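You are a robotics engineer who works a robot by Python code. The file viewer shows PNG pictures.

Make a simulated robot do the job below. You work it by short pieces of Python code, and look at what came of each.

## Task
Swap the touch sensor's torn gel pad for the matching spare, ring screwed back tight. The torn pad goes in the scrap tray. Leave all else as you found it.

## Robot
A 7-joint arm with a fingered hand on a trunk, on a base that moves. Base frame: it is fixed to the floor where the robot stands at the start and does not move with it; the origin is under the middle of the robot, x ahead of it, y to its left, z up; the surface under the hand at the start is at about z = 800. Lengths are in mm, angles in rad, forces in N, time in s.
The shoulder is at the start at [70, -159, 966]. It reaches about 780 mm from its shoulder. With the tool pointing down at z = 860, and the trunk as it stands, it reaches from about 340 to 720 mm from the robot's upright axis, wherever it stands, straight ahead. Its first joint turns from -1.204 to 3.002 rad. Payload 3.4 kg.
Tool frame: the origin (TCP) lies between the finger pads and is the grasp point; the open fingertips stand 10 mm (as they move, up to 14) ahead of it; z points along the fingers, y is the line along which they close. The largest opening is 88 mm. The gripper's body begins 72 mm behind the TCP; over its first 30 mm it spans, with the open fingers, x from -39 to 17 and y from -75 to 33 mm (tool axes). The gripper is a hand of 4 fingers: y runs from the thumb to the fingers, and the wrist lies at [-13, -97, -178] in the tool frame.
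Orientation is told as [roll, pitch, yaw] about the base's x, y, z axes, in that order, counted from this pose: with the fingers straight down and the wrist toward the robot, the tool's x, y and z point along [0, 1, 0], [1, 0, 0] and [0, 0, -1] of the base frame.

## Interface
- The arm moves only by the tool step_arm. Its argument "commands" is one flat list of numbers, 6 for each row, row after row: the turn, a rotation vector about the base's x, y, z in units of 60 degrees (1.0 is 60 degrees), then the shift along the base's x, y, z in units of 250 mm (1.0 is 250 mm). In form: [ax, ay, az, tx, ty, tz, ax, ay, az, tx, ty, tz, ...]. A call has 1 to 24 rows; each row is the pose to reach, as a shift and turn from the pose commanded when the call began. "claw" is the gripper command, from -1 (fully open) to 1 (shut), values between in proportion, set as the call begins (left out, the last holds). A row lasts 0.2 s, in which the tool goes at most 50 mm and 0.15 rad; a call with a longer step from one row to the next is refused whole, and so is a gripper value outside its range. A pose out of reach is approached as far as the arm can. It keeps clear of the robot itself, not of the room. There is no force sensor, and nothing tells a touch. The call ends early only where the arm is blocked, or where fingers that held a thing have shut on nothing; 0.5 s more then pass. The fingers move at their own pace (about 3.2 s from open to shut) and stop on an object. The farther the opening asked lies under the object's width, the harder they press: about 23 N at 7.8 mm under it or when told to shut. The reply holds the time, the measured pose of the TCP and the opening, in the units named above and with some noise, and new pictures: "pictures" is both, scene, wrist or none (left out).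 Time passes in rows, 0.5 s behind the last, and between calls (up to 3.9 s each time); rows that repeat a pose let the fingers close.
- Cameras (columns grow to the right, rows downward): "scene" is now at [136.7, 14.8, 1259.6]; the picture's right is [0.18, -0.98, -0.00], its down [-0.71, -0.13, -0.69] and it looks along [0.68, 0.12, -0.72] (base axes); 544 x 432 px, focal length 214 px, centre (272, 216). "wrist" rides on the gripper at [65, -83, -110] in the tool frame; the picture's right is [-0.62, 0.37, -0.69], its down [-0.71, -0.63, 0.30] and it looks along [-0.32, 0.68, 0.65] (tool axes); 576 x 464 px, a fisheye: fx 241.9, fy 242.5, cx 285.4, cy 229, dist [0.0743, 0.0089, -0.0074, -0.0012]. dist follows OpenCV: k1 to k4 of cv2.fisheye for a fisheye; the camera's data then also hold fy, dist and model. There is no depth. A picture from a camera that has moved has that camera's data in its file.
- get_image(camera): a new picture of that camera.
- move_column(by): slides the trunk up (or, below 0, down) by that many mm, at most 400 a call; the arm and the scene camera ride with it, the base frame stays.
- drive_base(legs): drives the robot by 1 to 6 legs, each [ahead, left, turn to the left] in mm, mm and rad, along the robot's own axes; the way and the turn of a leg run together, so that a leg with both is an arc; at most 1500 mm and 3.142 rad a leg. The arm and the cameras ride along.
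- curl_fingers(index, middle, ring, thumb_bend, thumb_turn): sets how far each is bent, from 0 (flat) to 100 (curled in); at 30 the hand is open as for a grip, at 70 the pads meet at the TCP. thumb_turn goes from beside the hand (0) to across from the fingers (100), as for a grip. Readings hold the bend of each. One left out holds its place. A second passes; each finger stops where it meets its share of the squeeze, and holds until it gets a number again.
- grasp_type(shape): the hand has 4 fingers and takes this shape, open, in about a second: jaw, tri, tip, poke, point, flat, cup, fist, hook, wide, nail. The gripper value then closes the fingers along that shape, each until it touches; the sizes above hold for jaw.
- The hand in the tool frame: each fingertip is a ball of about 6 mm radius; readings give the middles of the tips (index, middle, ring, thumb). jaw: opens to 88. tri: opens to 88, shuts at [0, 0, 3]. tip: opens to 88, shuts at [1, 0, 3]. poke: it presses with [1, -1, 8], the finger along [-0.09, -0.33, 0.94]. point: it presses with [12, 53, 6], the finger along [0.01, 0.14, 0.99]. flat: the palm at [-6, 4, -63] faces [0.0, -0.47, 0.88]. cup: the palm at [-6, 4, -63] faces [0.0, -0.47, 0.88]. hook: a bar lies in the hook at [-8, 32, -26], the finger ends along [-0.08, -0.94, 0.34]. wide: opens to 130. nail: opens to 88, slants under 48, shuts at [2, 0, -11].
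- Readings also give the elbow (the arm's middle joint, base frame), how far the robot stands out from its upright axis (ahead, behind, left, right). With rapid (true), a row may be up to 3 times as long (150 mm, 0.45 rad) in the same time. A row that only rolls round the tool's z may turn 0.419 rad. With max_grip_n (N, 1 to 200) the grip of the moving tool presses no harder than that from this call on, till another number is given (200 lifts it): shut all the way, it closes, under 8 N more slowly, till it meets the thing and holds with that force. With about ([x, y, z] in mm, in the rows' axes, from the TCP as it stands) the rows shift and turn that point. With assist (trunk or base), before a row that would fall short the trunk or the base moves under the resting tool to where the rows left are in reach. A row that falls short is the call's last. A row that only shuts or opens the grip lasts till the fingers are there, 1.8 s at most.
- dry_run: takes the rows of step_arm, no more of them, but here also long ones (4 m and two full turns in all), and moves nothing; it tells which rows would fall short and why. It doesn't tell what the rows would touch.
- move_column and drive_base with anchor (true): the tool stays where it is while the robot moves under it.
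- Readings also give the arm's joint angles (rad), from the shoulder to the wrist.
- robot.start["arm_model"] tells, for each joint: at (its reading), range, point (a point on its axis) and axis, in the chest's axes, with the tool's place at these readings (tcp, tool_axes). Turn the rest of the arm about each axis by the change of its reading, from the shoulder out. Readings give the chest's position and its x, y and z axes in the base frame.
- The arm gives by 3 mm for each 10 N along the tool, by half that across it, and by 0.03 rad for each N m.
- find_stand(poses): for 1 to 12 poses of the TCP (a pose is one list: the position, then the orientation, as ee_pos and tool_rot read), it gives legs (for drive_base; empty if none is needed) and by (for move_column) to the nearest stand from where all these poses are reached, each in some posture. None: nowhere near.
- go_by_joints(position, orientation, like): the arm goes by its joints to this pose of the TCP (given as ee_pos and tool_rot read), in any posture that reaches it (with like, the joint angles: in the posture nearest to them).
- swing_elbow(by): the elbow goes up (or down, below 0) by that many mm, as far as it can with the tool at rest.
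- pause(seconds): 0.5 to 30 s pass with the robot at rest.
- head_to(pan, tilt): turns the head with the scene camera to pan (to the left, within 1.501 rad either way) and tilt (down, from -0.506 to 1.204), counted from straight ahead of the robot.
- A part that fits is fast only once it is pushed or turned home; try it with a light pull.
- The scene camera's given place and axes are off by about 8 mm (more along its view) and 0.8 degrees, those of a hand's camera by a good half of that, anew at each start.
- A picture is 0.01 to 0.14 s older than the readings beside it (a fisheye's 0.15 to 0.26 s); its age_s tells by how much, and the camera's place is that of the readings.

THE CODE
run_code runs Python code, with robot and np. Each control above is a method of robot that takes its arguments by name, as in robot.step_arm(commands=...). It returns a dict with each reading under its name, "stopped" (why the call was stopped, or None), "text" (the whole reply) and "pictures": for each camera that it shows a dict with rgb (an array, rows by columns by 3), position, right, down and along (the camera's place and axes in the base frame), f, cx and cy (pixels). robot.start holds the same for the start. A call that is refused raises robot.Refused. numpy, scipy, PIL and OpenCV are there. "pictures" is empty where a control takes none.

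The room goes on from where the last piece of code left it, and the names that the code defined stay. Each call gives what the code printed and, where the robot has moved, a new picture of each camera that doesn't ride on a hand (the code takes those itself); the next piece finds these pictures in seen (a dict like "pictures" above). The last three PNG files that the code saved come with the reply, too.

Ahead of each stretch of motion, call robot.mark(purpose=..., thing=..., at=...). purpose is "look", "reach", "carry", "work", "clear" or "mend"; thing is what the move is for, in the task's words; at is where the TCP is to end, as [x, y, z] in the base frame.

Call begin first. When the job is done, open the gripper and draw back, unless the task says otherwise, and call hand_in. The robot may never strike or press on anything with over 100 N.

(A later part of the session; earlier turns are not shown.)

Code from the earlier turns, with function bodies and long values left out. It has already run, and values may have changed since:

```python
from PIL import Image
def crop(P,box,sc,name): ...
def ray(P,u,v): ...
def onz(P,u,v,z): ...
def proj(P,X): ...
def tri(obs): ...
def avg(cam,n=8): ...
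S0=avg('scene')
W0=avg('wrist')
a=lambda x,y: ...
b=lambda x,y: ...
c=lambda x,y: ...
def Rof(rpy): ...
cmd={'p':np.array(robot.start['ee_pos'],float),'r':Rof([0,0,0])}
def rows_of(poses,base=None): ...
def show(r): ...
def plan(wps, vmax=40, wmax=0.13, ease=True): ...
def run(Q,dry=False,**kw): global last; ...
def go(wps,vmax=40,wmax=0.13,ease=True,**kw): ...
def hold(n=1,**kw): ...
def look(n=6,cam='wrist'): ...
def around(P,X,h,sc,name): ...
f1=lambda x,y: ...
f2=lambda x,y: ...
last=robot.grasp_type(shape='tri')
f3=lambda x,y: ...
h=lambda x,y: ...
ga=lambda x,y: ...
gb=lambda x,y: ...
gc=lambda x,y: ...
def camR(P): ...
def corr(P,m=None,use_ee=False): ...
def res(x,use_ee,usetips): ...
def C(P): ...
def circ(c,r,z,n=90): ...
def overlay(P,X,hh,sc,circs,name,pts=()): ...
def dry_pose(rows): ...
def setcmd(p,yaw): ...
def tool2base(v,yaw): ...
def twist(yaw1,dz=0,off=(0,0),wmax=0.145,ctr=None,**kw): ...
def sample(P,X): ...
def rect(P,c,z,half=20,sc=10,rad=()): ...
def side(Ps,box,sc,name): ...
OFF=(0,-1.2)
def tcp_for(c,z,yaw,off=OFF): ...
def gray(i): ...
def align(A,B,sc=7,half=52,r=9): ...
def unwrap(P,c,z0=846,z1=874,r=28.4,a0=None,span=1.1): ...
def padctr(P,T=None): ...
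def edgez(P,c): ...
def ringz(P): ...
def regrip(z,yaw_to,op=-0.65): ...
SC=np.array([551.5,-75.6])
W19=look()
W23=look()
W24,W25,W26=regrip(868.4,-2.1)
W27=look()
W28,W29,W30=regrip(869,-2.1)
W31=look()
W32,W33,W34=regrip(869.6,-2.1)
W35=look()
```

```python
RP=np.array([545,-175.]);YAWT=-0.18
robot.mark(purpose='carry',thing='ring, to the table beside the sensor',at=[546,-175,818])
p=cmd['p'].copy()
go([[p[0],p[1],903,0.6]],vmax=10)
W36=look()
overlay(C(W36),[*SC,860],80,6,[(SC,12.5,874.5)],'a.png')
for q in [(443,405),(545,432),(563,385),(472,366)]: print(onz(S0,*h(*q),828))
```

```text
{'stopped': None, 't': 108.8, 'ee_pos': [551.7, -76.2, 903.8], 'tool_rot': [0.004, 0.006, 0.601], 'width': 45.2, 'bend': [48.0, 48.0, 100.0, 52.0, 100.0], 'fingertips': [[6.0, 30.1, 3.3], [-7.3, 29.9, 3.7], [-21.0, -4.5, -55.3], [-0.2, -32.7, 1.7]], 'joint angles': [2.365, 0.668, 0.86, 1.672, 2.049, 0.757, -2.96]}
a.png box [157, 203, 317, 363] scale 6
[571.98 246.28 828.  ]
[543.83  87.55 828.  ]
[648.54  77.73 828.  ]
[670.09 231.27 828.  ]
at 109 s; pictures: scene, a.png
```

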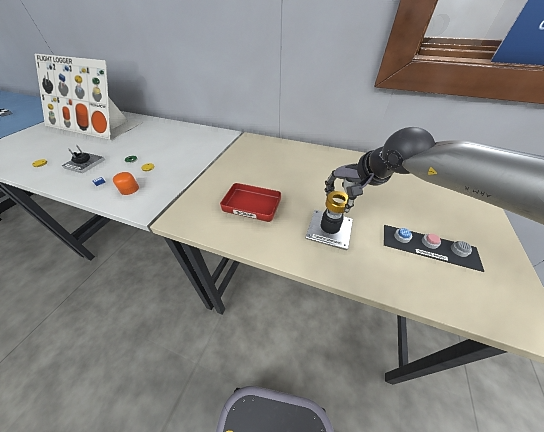

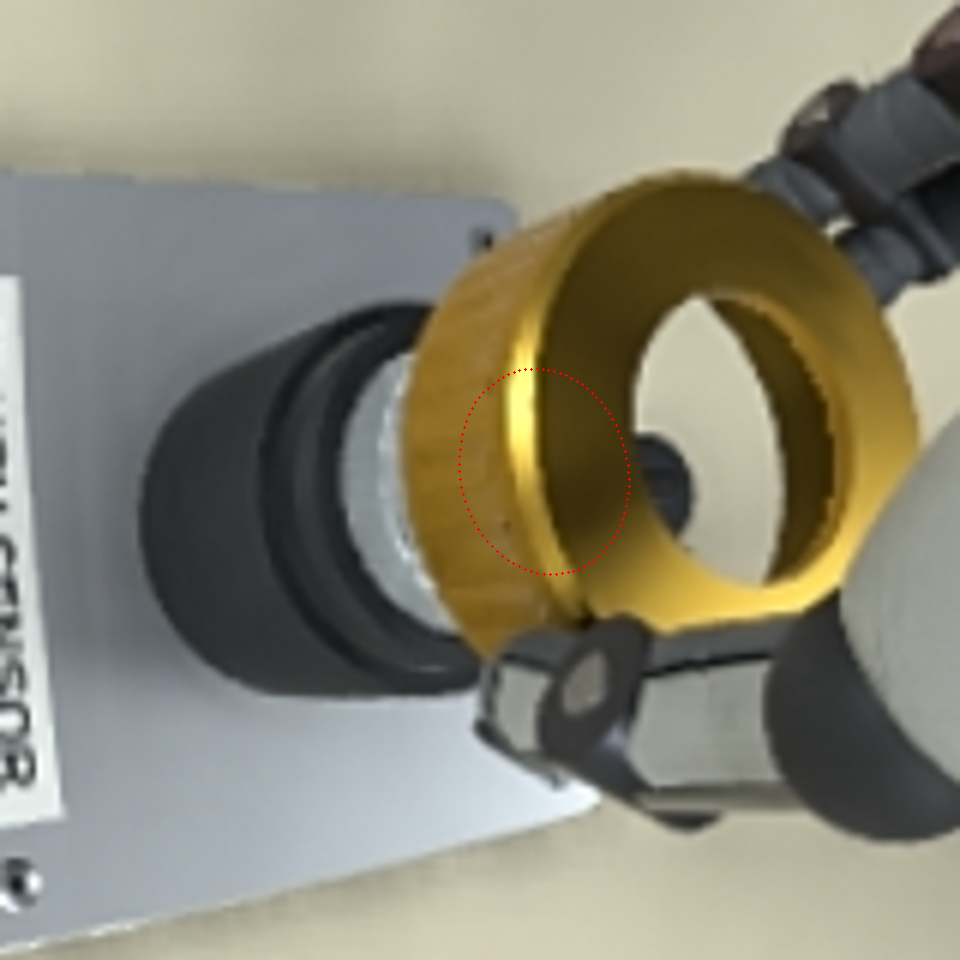

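```python
go([[549,-135,900,0.2],tcp_for(RP,860,-0.12),tcp_for(RP,826,YAWT)],vmax=30)
W37=look()
crop(W37,(0,0,576,464),2,'b.png')
cc=np.array(last['ee_pos'])+tool2base([0,-1.2,0],YAWT)
overlay(C(W37),[*RP,815],80,6,[(cc,28.4,cc[2]-17.3),(cc,15,cc[2]+5)],'a.png')
S1=avg('scene',4);crop(S1,(295,185,415,265),10,'c.png')
```

```text
{'stopped': None, 't': 111.1, 'ee_pos': [545.1, -176.1, 825.6], 'tool_rot': [0.002, 0.004, -0.181], 'width': 44.5, 'bend': [48.0, 48.0, 100.0, 55.0, 100.0], 'fingertips': [[6.0, 30.1, 3.3], [-7.3, 29.9, 3.7], [-21.0, -4.5, -55.3], [-1.0, -32.6, 2.0]], 'joint angles': [2.541, 0.567, 0.4, 1.895, 1.511, 0.658, -1.792]}
a.png box [183, 197, 343, 357] scale 6
at 111 s; pictures: scene, b.png, a.png, c.png
```

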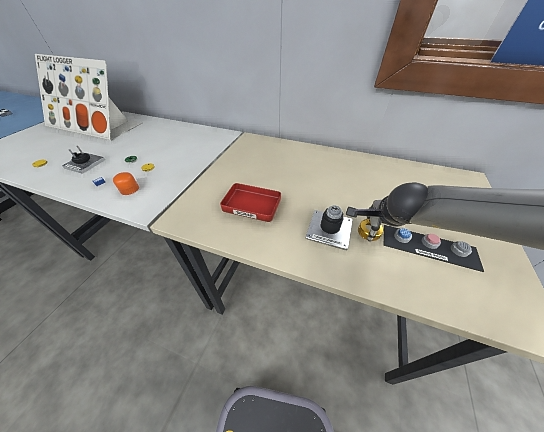

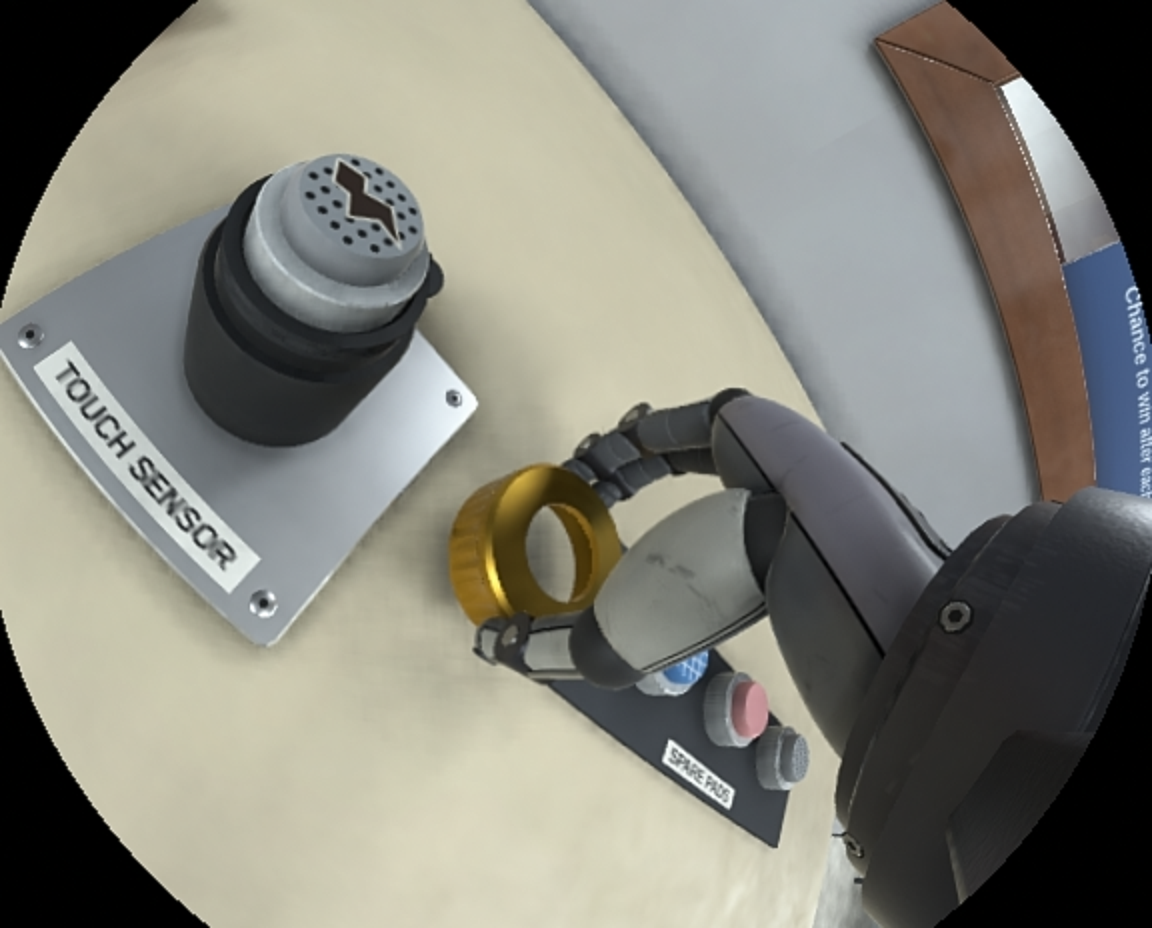

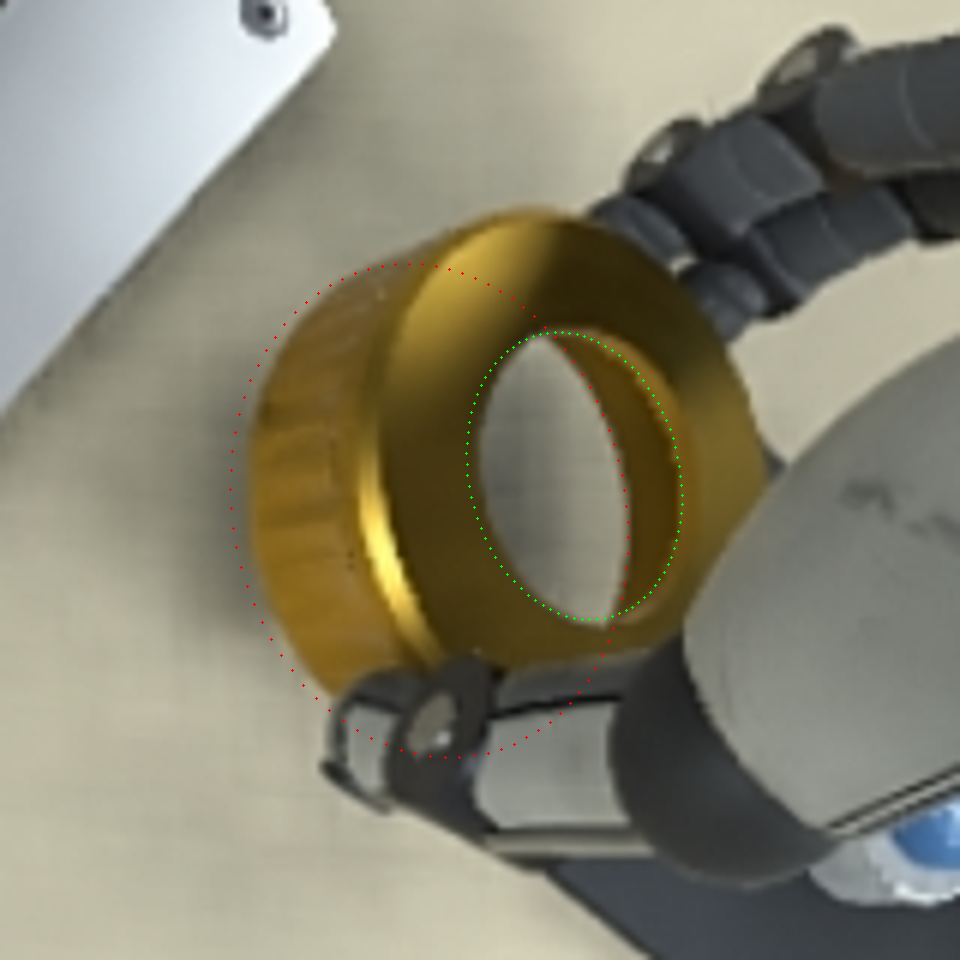

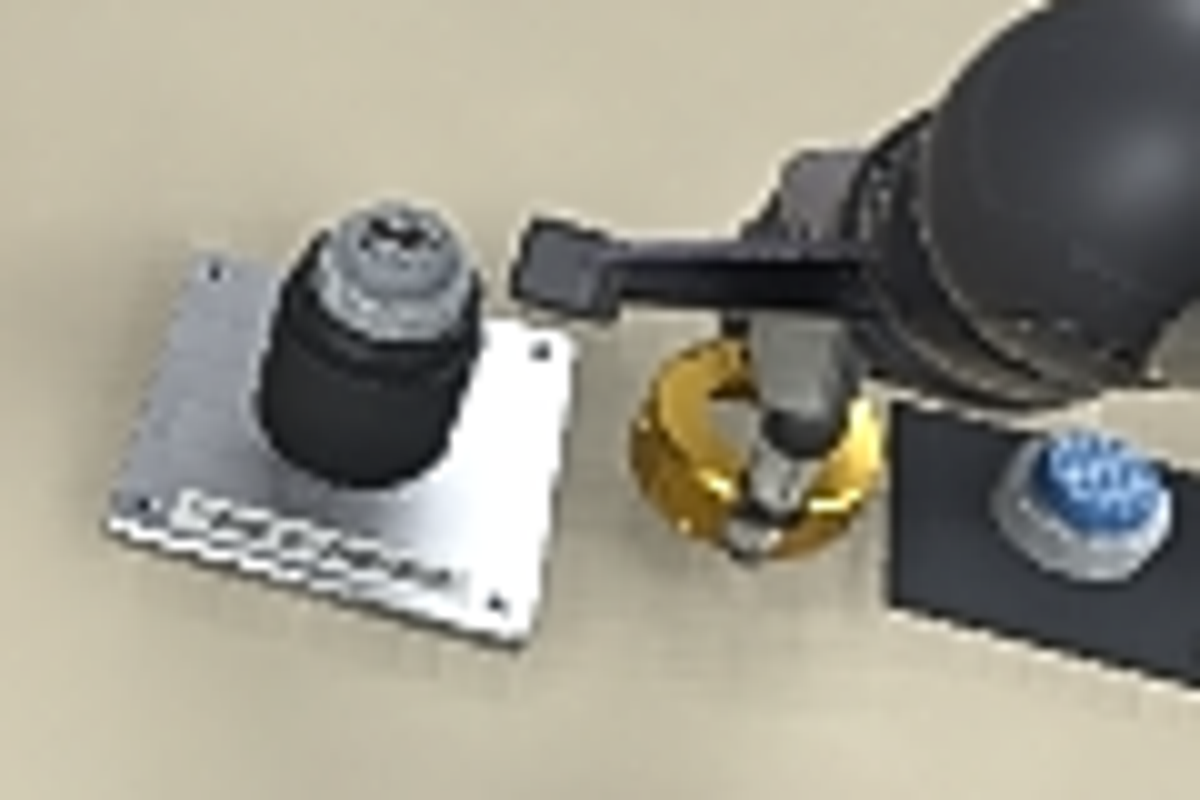

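```python
go([tcp_for(RP,816.5,YAWT)],vmax=5)
W38=look()
side([W37,W38],(200,210,330,340),5,'b.png')
Pc=C(W37);c_,v=padctr(Pc);print(c_,v)
overlay(Pc,[*SC,860],75,7,[(c_,13,874.5),(c_,14.5,867),(c_,19,866),(c_,19,856),(c_,24,856),(c_,26,848)],'a.png')
```

```text
{'stopped': None, 't': 112.0, 'ee_pos': [545.2, -176.4, 816.8], 'tool_rot': [0.0, 0.004, -0.181], 'width': 44.5, 'bend': [48.0, 48.0, 100.0, 55.0, 100.0], 'fingertips': [[6.0, 30.1, 3.3], [-7.3, 29.9, 3.7], [-21.0, -4.5, -55.3], [-1.0, -32.6, 2.0]], 'joint angles': [2.524, 0.564, 0.391, 1.899, 1.477, 0.644, -1.761]}
[550.4 -76.6] 0.9169297218322754
a.png box [93, 45, 243, 195] scale 7
at 112 s; pictures: scene, b.png, a.png
```

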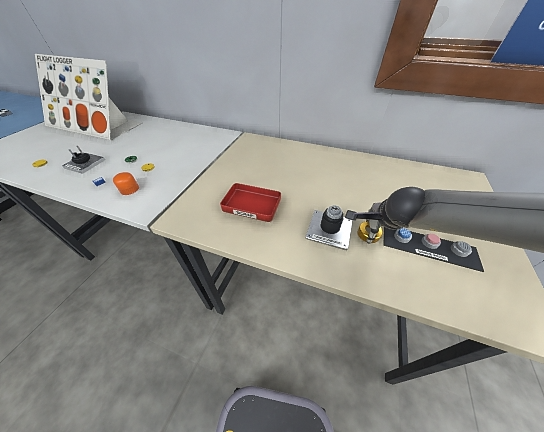

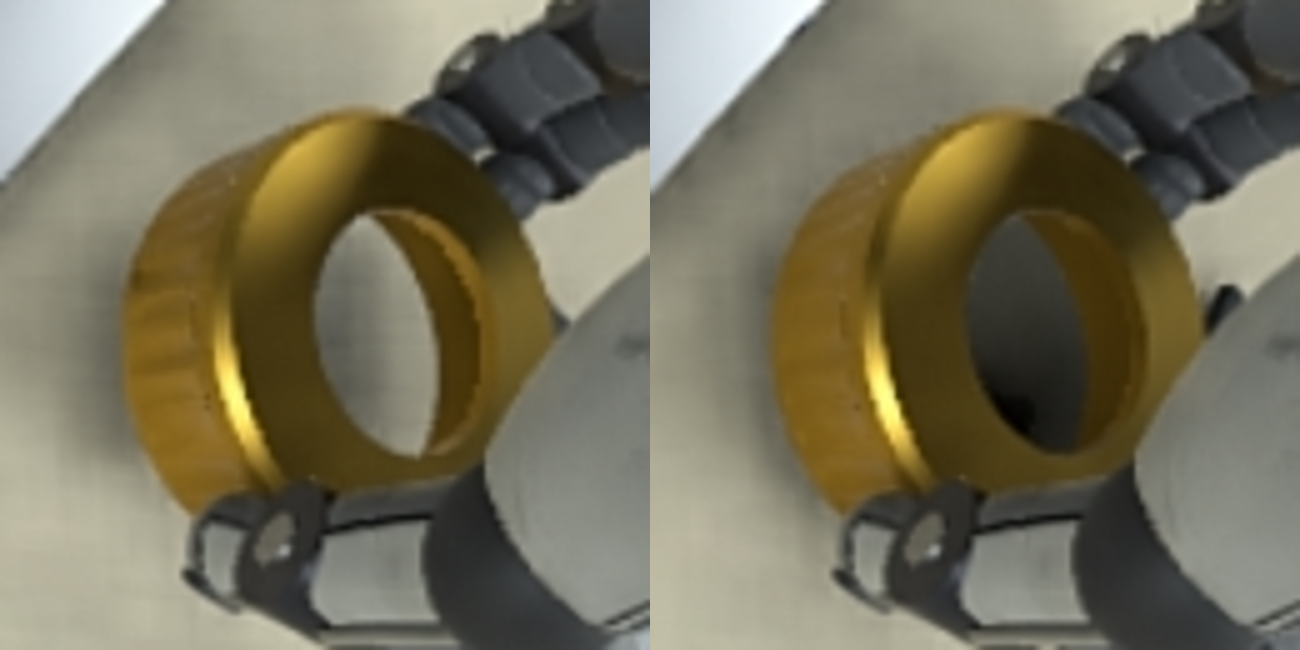

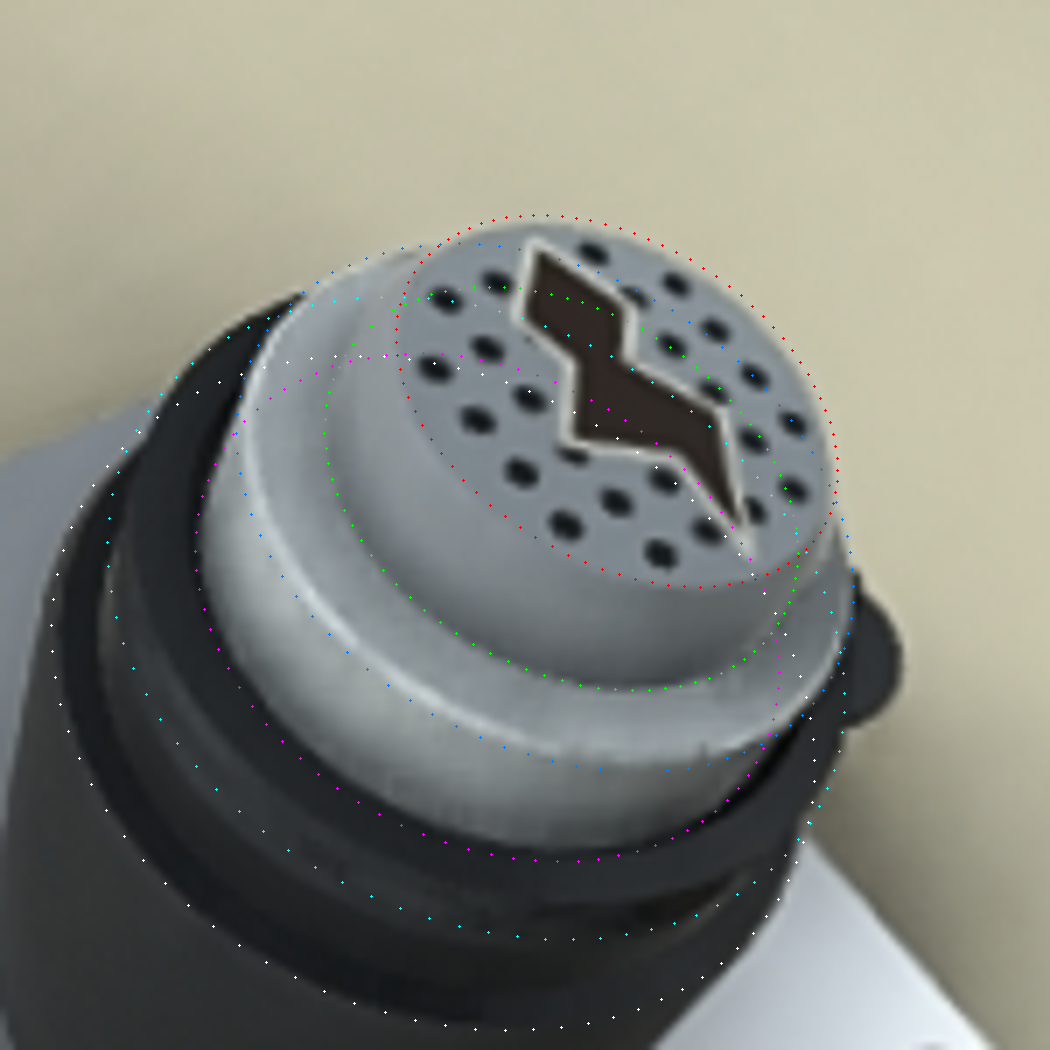

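```python
robot.mark(purpose='clear',thing='ring',at=[546,-175,815])
run(np.array([tcp_for(RP,815.2,YAWT)]*3),claw=-0.6)
W39=look()
assert last['width']>62
robot.mark(purpose='reach',thing='torn gel pad',at=[552.5,-76,866.7])
SC=np.array([551.3,-75.8])
go([tcp_for(RP,850,YAWT),[548,-150,893,YAWT],tcp_for(SC,895,YAWT)],vmax=30)
W40=look()
print(padctr(C(W40)))
side([W38,W39],(200,210,330,340),5,'b.png')
crop(W40,(120,160,420,440),4,'a.png')
```

```text
{'stopped': None, 't': 113.3, 'ee_pos': [545.3, -177.2, 815.2], 'tool_rot': [0.0, 0.004, -0.181], 'width': 70.3, 'bend': [38.0, 38.0, 96.0, 38.0, 98.0], 'fingertips': [[6.5, 40.0, 3.8], [-7.5, 40.5, 4.8], [-20.8, -6.3, -47.8], [0.4, -42.9, 1.8]], 'joint angles': [2.519, 0.562, 0.391, 1.899, 1.47, 0.641, -1.751]}
{'stopped': None, 't': 115.4, 'ee_pos': [550.3, -77.3, 896.1], 'tool_rot': [0.0, 0.004, -0.181], 'width': 69.4, 'bend': [38.0, 38.0, 95.0, 39.0, 98.0], 'fingertips': [[6.5, 40.0, 3.8], [-7.5, 40.5, 4.8], [-20.9, -6.5, -47.2], [-0.1, -42.1, 1.7]], 'joint angles': [2.567, 0.349, 0.611, 1.765, 1.799, 0.824, -1.838]}
(array([552.1, -76.4]), 0.9527789354324341)
at 115 s; pictures: scene, b.png, a.png
```

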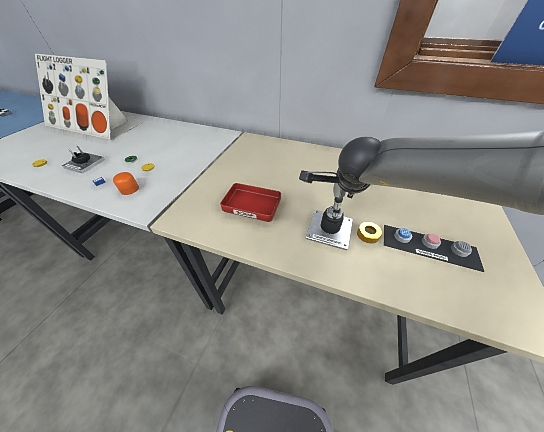

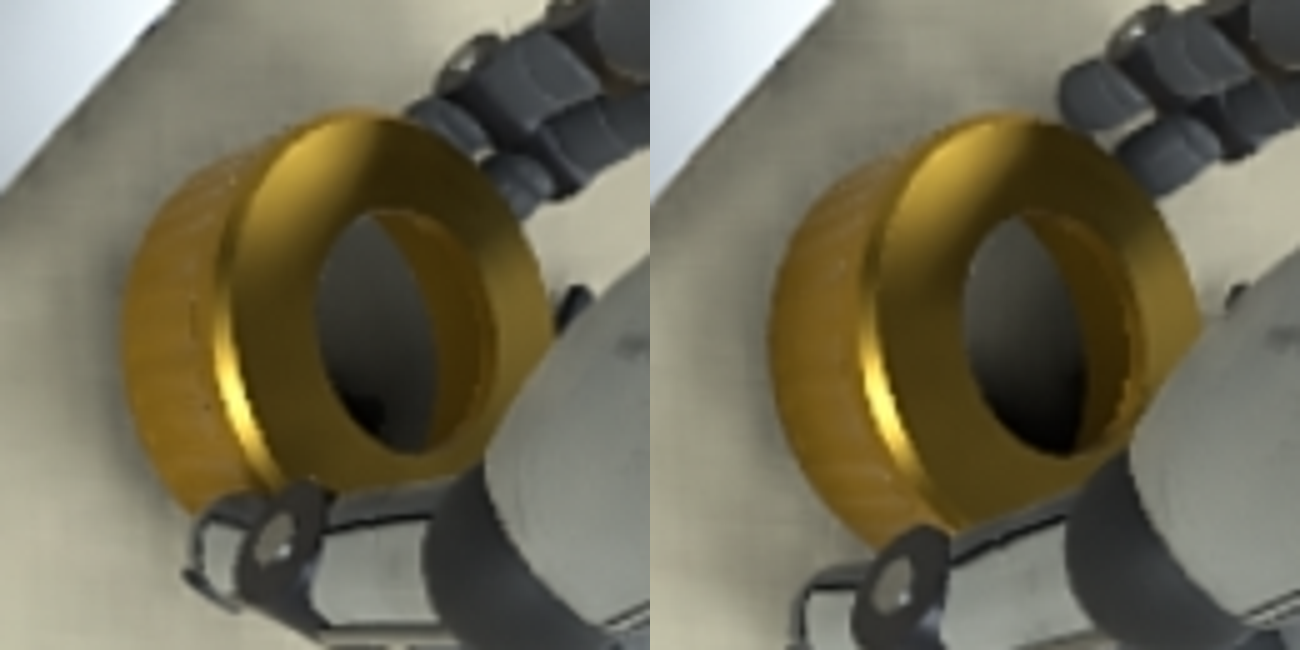

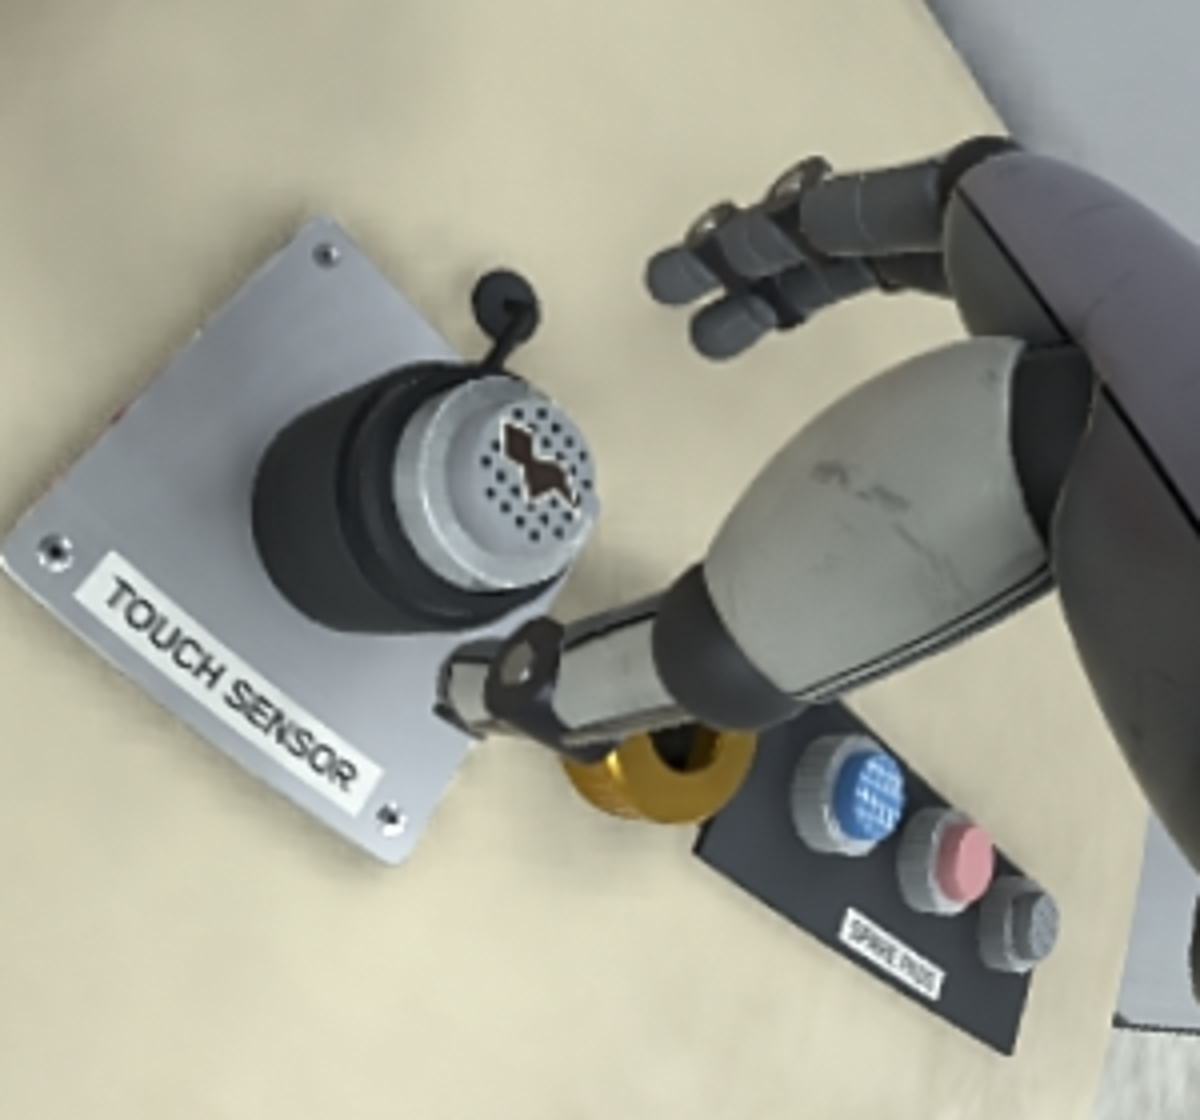

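```python
setcmd(cmd['p']+[-1.0,-1.0,0.2],cmd['yaw'])
SC=np.array([551.2,-76.3]);RP=RP+[-1,-1]
go([tcp_for(SC,867,YAWT,(0,-0.7))],vmax=12,claw=-0.15)
W41=look();print(padctr(C(W41)))
hold(1,claw=1,max_grip_n=10)
W42=look();print(padctr(C(W42)))
side([W41,W42],(195,205,335,345),5,'b.png')
```

```text
{'stopped': None, 't': 116.8, 'ee_pos': [552.8, -77.1, 868.2], 'tool_rot': [0.0, 0.004, -0.181], 'width': 49.9, 'bend': [47.0, 48.0, 95.0, 48.0, 100.0], 'fingertips': [[7.4, 30.5, 3.0], [-6.7, 30.5, 2.8], [-21.4, -5.9, -45.7], [0.7, -31.6, 2.6]], 'joint angles': [2.529, 0.328, 0.579, 1.791, 1.728, 0.768, -1.756]}
(array([554.1, -77. ]), 0.9377954602241516)
{'stopped': None, 't': 118.3, 'ee_pos': [551.1, -76.7, 868.4], 'tool_rot': [0.0, 0.002, -0.181], 'width': 31.8, 'bend': [56.0, 54.0, 98.0, 56.0, 100.0], 'fingertips': [[7.1, 20.8, 3.3], [-7.4, 22.8, 3.3], [-21.0, -5.7, -50.8], [-0.5, -23.4, 2.9]], 'joint angles': [2.532, 0.33, 0.579, 1.792, 1.73, 0.77, -1.758]}
(array([553. , -76.2]), 0.9338411688804626)
at 118 s; pictures: scene, b.png
```

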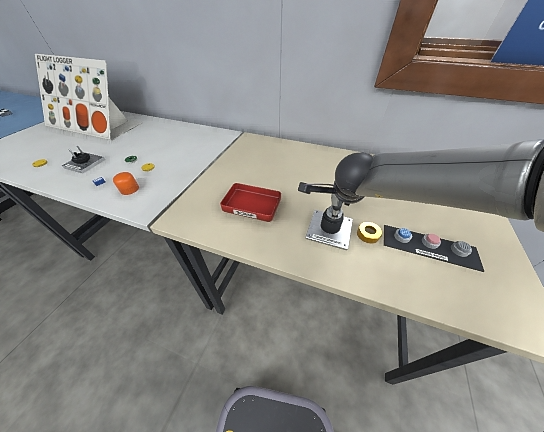

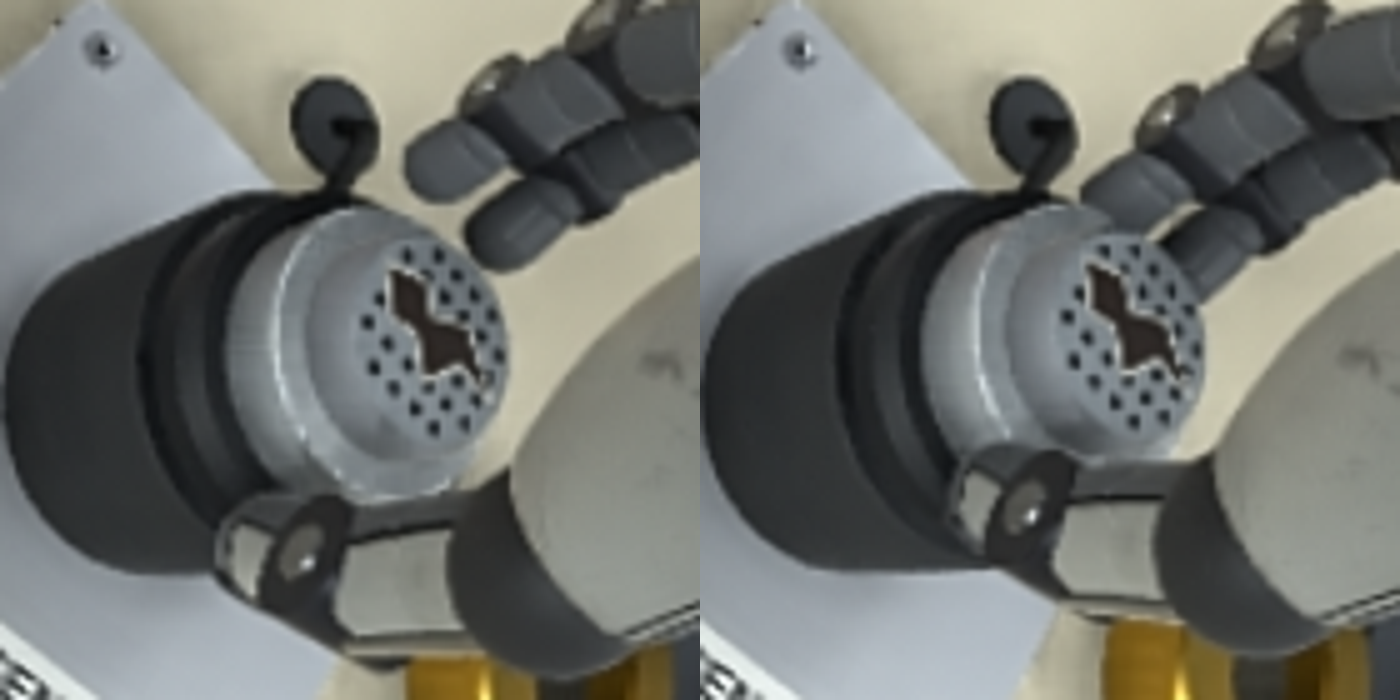

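```python
GRIP_OLD=(cmd['p'].copy(),cmd['yaw'])
print(tri([(S0,*h(443,405)),(W0,*h(311,400))]),tri([(S0,*h(545,432)),(W0,*h(420,535))]),tri([(S0,*h(563,385)),(W0,*h(492,468))]),tri([(S0,*h(472,366)),(W0,*h(400,342))]))
robot.mark(purpose='carry',thing='torn gel pad, to the scrap tray',at=[603,158,820])
p=cmd['p'].copy()
go([[p[0],p[1],892,YAWT]],vmax=8)
W43=look()
side([W42,W43],(165,205,335,345),5,'b.png')
```

```text
(array([539.88, 230.8 , 858.53]), [1.5, 1.5]) (array([544.35,  89.95, 824.01]), [3.1, 3.1]) (array([644.19,  77.46, 831.17]), [0.4, 0.4]) (array([657.71, 225.84, 838.46]), [0.5, 0.5])
{'stopped': None, 't': 120.1, 'ee_pos': [552.3, -77.5, 891.8], 'tool_rot': [0.0, 0.004, -0.181], 'width': 30.4, 'bend': [56.0, 57.0, 100.0, 55.0, 100.0], 'fingertips': [[7.1, 20.9, 4.0], [-7.2, 20.7, 2.9], [-20.4, -3.6, -55.2], [-0.5, -23.4, 2.9]], 'joint angles': [2.557, 0.353, 0.614, 1.763, 1.787, 0.824, -1.833]}
at 120 s; pictures: scene, b.png
```

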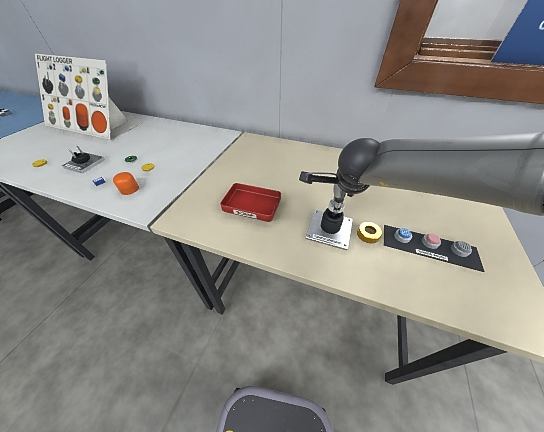

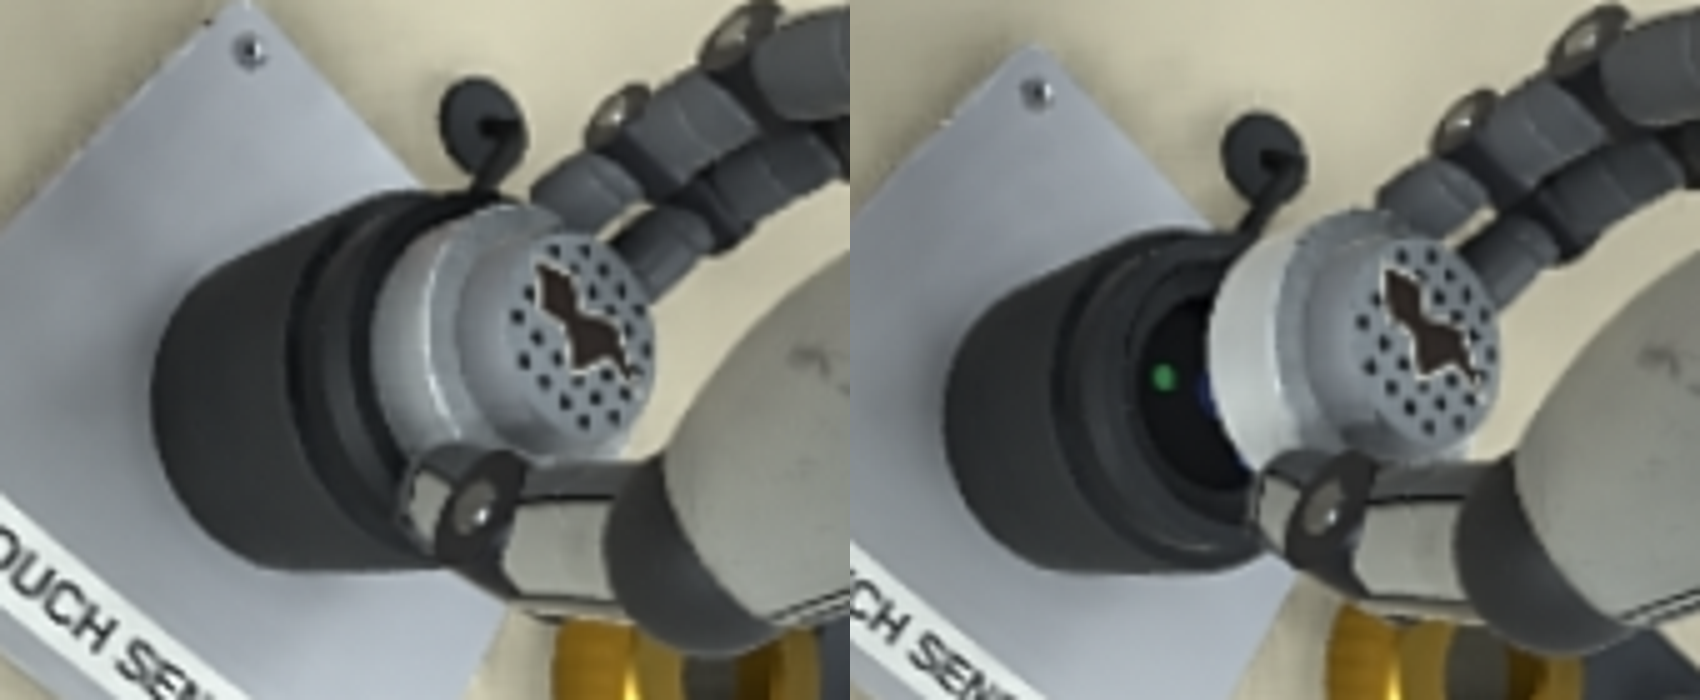

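```python
go([[560,-30,897,YAWT],[595,125,885,YAWT],[599,150,848,YAWT]],vmax=40)
W44=look()
crop(W44,(0,0,576,464),2,'b.png')
overlay(C(W44),[599,150,803],130,4,[([598,150],19,803)],'a.png')
```

```text
{'stopped': None, 't': 122.2, 'ee_pos': [599.3, 150.2, 846.7], 'tool_rot': [0.0, 0.005, -0.181], 'width': 31.3, 'bend': [56.0, 57.0, 100.0, 55.0, 100.0], 'fingertips': [[6.7, 20.7, 3.2], [-7.9, 19.9, 3.0], [-20.4, -3.6, -55.2], [0.5, -22.9, 1.8]], 'joint angles': [2.107, -0.307, 0.812, 0.925, 1.93, 1.042, -1.833]}
a.png box [107, 154, 367, 414] scale 4
at 122 s; pictures: scene, b.png, a.png
```

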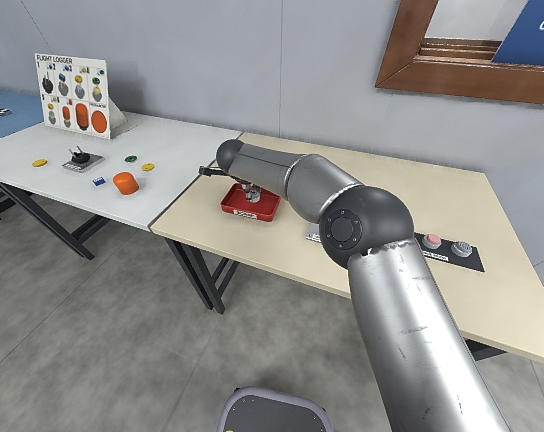

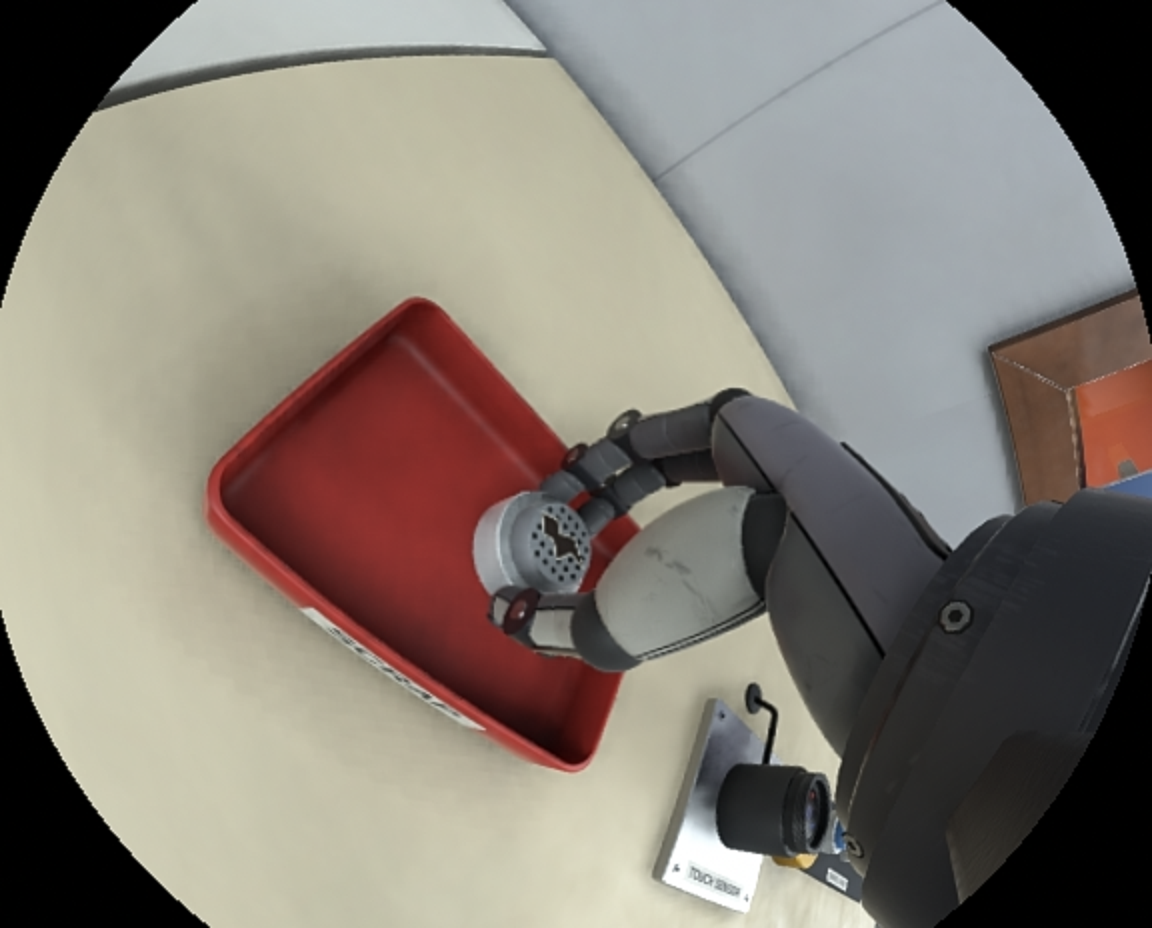

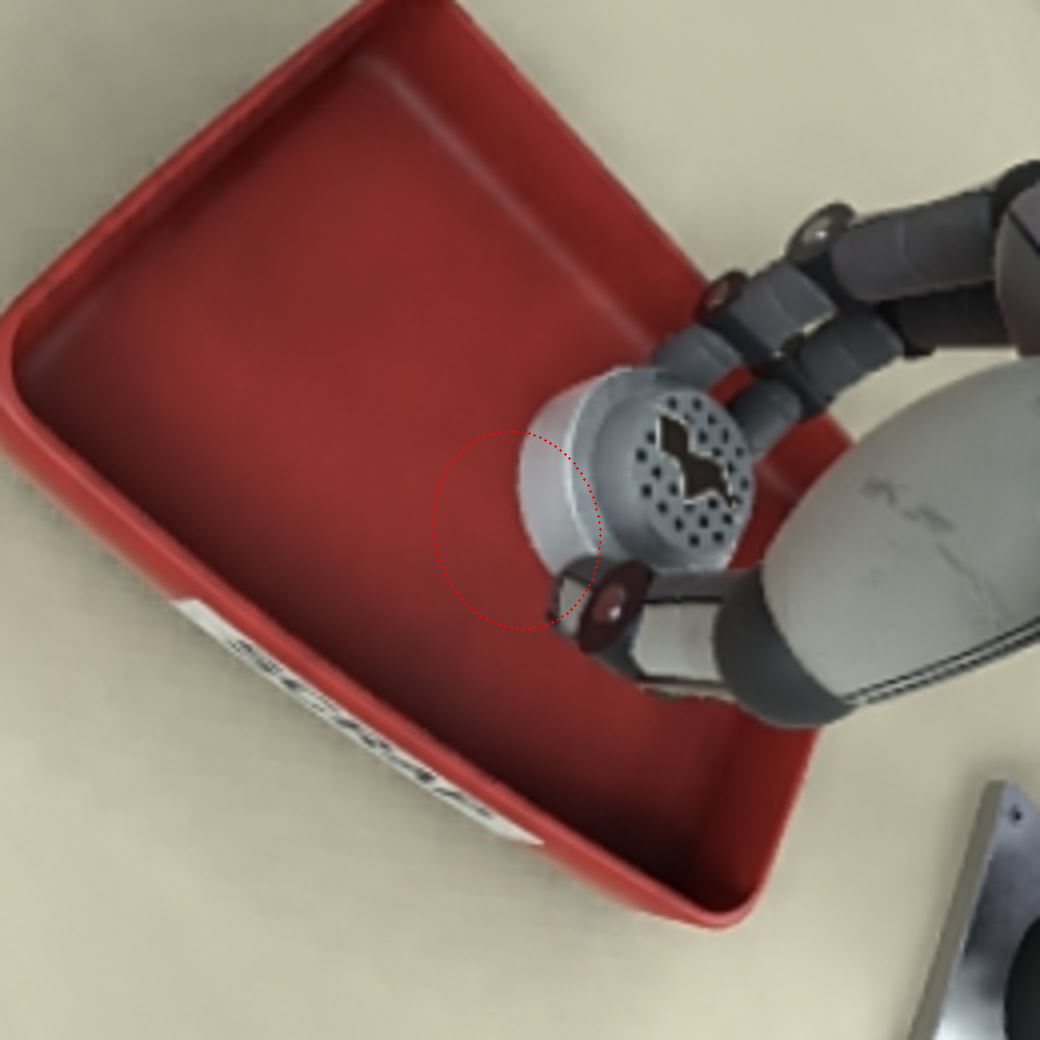

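```python
go([[600,150,817,YAWT]],vmax=12)
W45=look()
robot.mark(purpose='clear',thing='torn gel pad',at=[600,150,817])
hold(1,claw=-0.2)
W46=look()
assert last['width']>45
robot.mark(purpose='reach',thing='matching grey spare pad',at=[525,-393,817])
go([[599,148,855,YAWT],[588,100,890,YAWT],[556,-70,900,YAWT]],vmax=42)
W47=look()
side([W45,W46],(165,205,335,345),5,'b.png')
crop(W47,(120,160,420,440),4,'a.png')
```

```text
{'stopped': None, 't': 123.4, 'ee_pos': [600.2, 147.8, 818.1], 'tool_rot': [0.0, 0.004, -0.181], 'width': 32.1, 'bend': [56.0, 58.0, 100.0, 55.0, 100.0], 'fingertips': [[6.7, 20.7, 3.2], [-7.9, 19.9, 3.0], [-20.4, -3.6, -55.2], [0.5, -22.9, 1.8]], 'joint angles': [2.037, -0.286, 0.838, 0.956, 1.815, 1.025, -1.763]}
{'stopped': None, 't': 124.6, 'ee_pos': [600.7, 149.2, 817.7], 'tool_rot': [0.0, 0.004, -0.181], 'width': 52.2, 'bend': [46.0, 46.0, 96.0, 47.0, 100.0], 'fingertips': [[6.8, 31.9, 2.7], [-8.5, 31.7, 3.9], [-21.0, -5.9, -47.6], [0.2, -34.2, 1.5]], 'joint angles': [2.035, -0.286, 0.838, 0.958, 1.815, 1.023, -1.761]}
{'stopped': None, 't': 126.8, 'ee_pos': [554.8, -70.7, 901.7], 'tool_rot': [0.002, 0.004, -0.179], 'width': 52.4, 'bend': [46.0, 46.0, 95.0, 46.0, 100.0], 'fingertips': [[6.8, 31.9, 2.7], [-8.5, 31.7, 3.9], [-21.0, -6.6, -46.9], [0.6, -33.6, 2.0]], 'joint angles': [2.482, 0.414, 0.742, 1.728, 1.712, 0.937, -1.829]}
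at 127 s; pictures: scene, b.png, a.png
```

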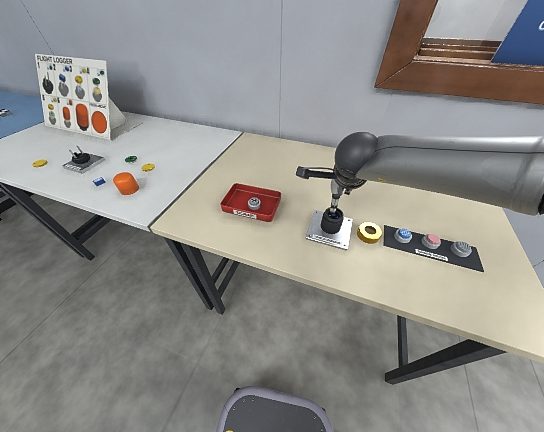

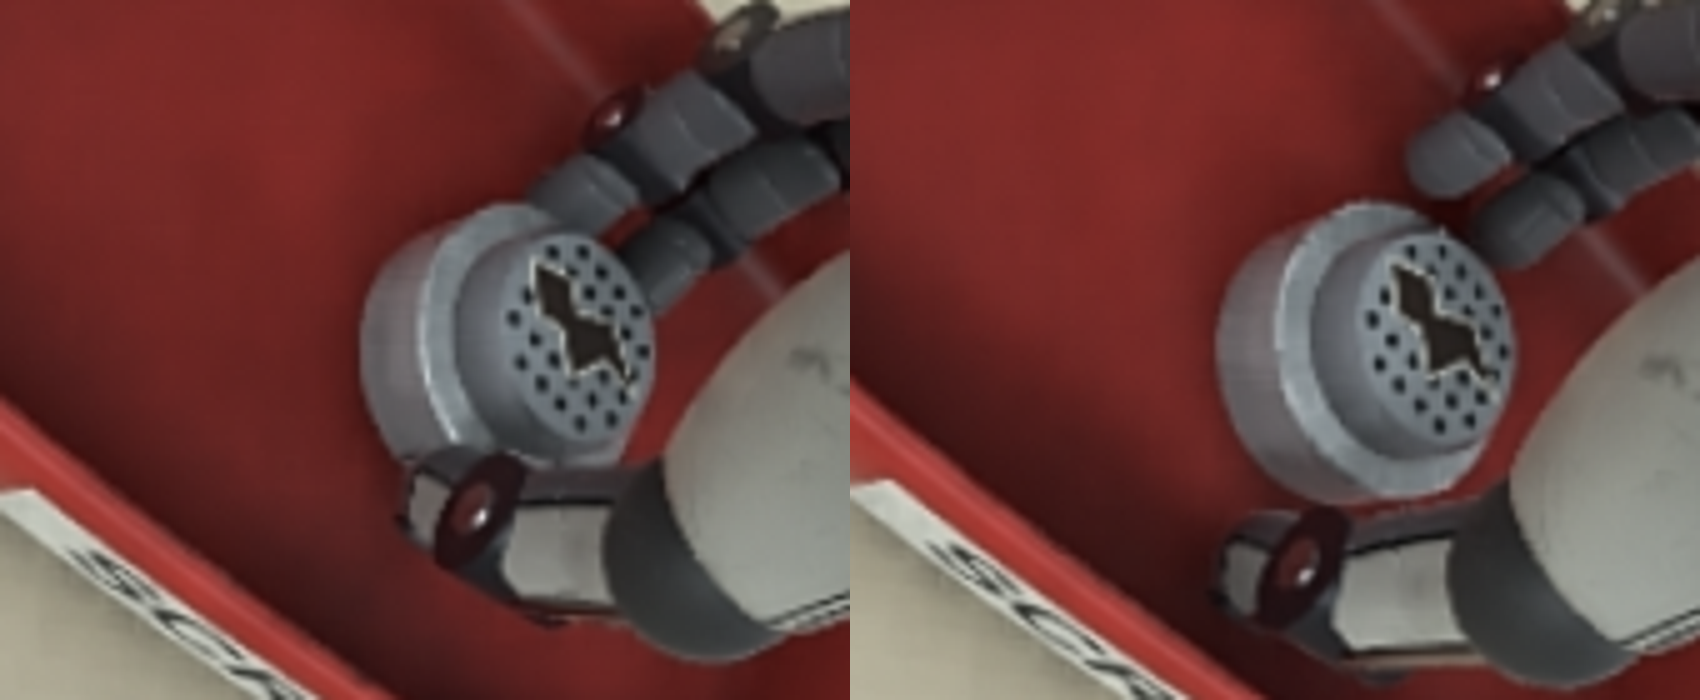

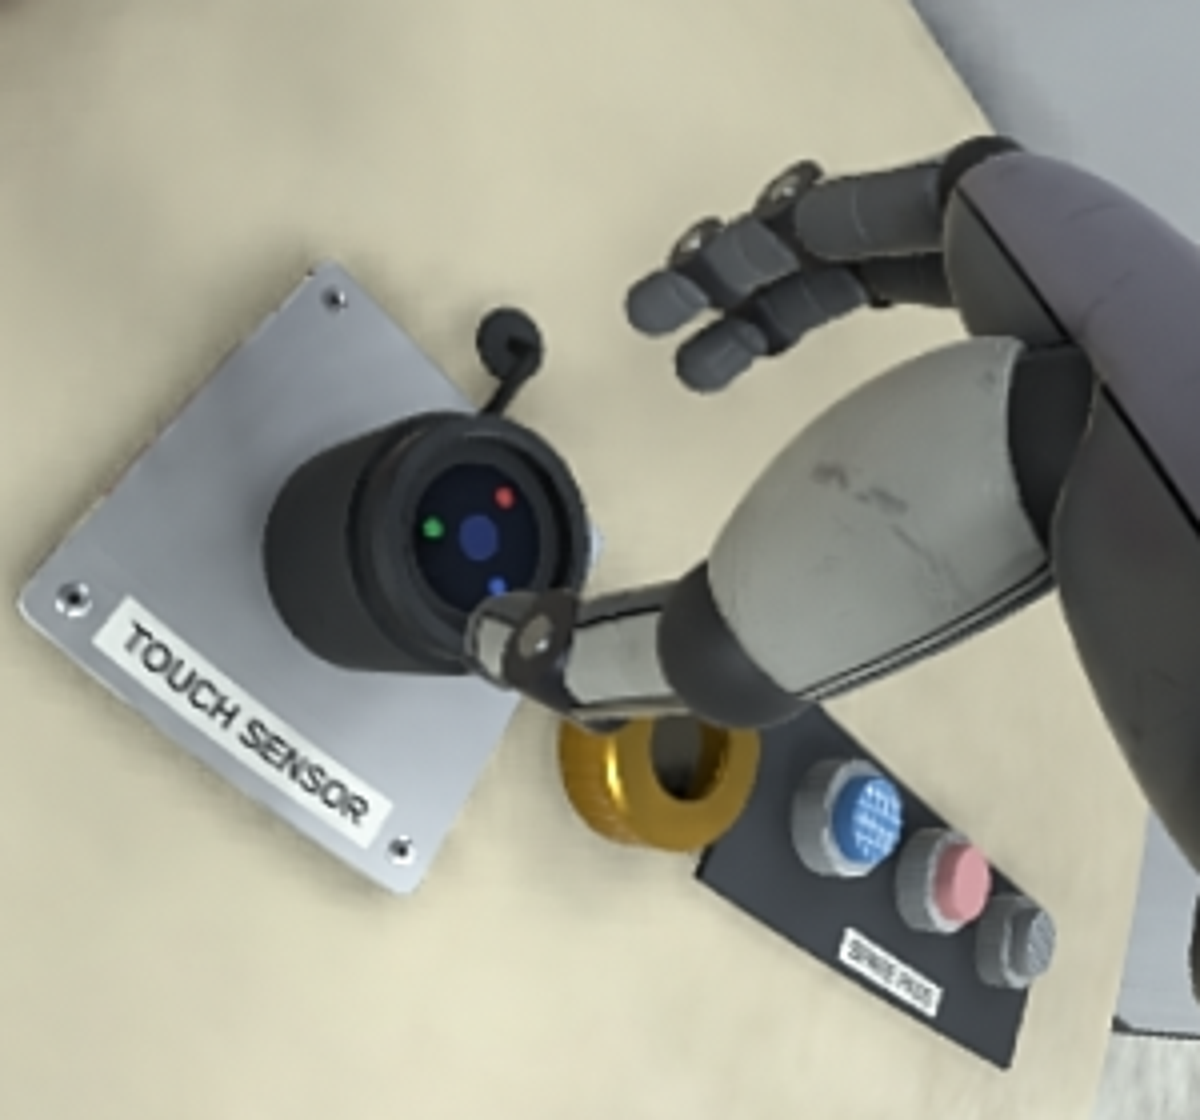

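```python
go([[545,-220,892,YAWT],[528,-375,868,YAWT],[526,-395,848,YAWT]],vmax=42)
W48=look()
crop(W48,(120,160,420,440),4,'a.png')
Image.fromarray(np.hstack([rect(C(W48),[525,-395],823,half=30,sc=10,rad=[13]),rect(C(W40),[551.2,-76.3],874.5,half=30,sc=10,rad=[13])])).save('b.png')
```

```text
{'stopped': None, 't': 130.3, 'ee_pos': [526.9, -394.6, 848.6], 'tool_rot': [0.0, 0.004, -0.181], 'width': 52.4, 'bend': [46.0, 46.0, 95.0, 46.0, 100.0], 'fingertips': [[6.8, 31.9, 2.7], [-8.5, 31.7, 3.9], [-21.0, -6.6, -46.9], [0.6, -33.6, 2.0]], 'joint angles': [2.714, 1.213, 0.354, 1.642, 1.599, 0.867, -2.648]}
at 130 s; pictures: scene, a.png, b.png
```

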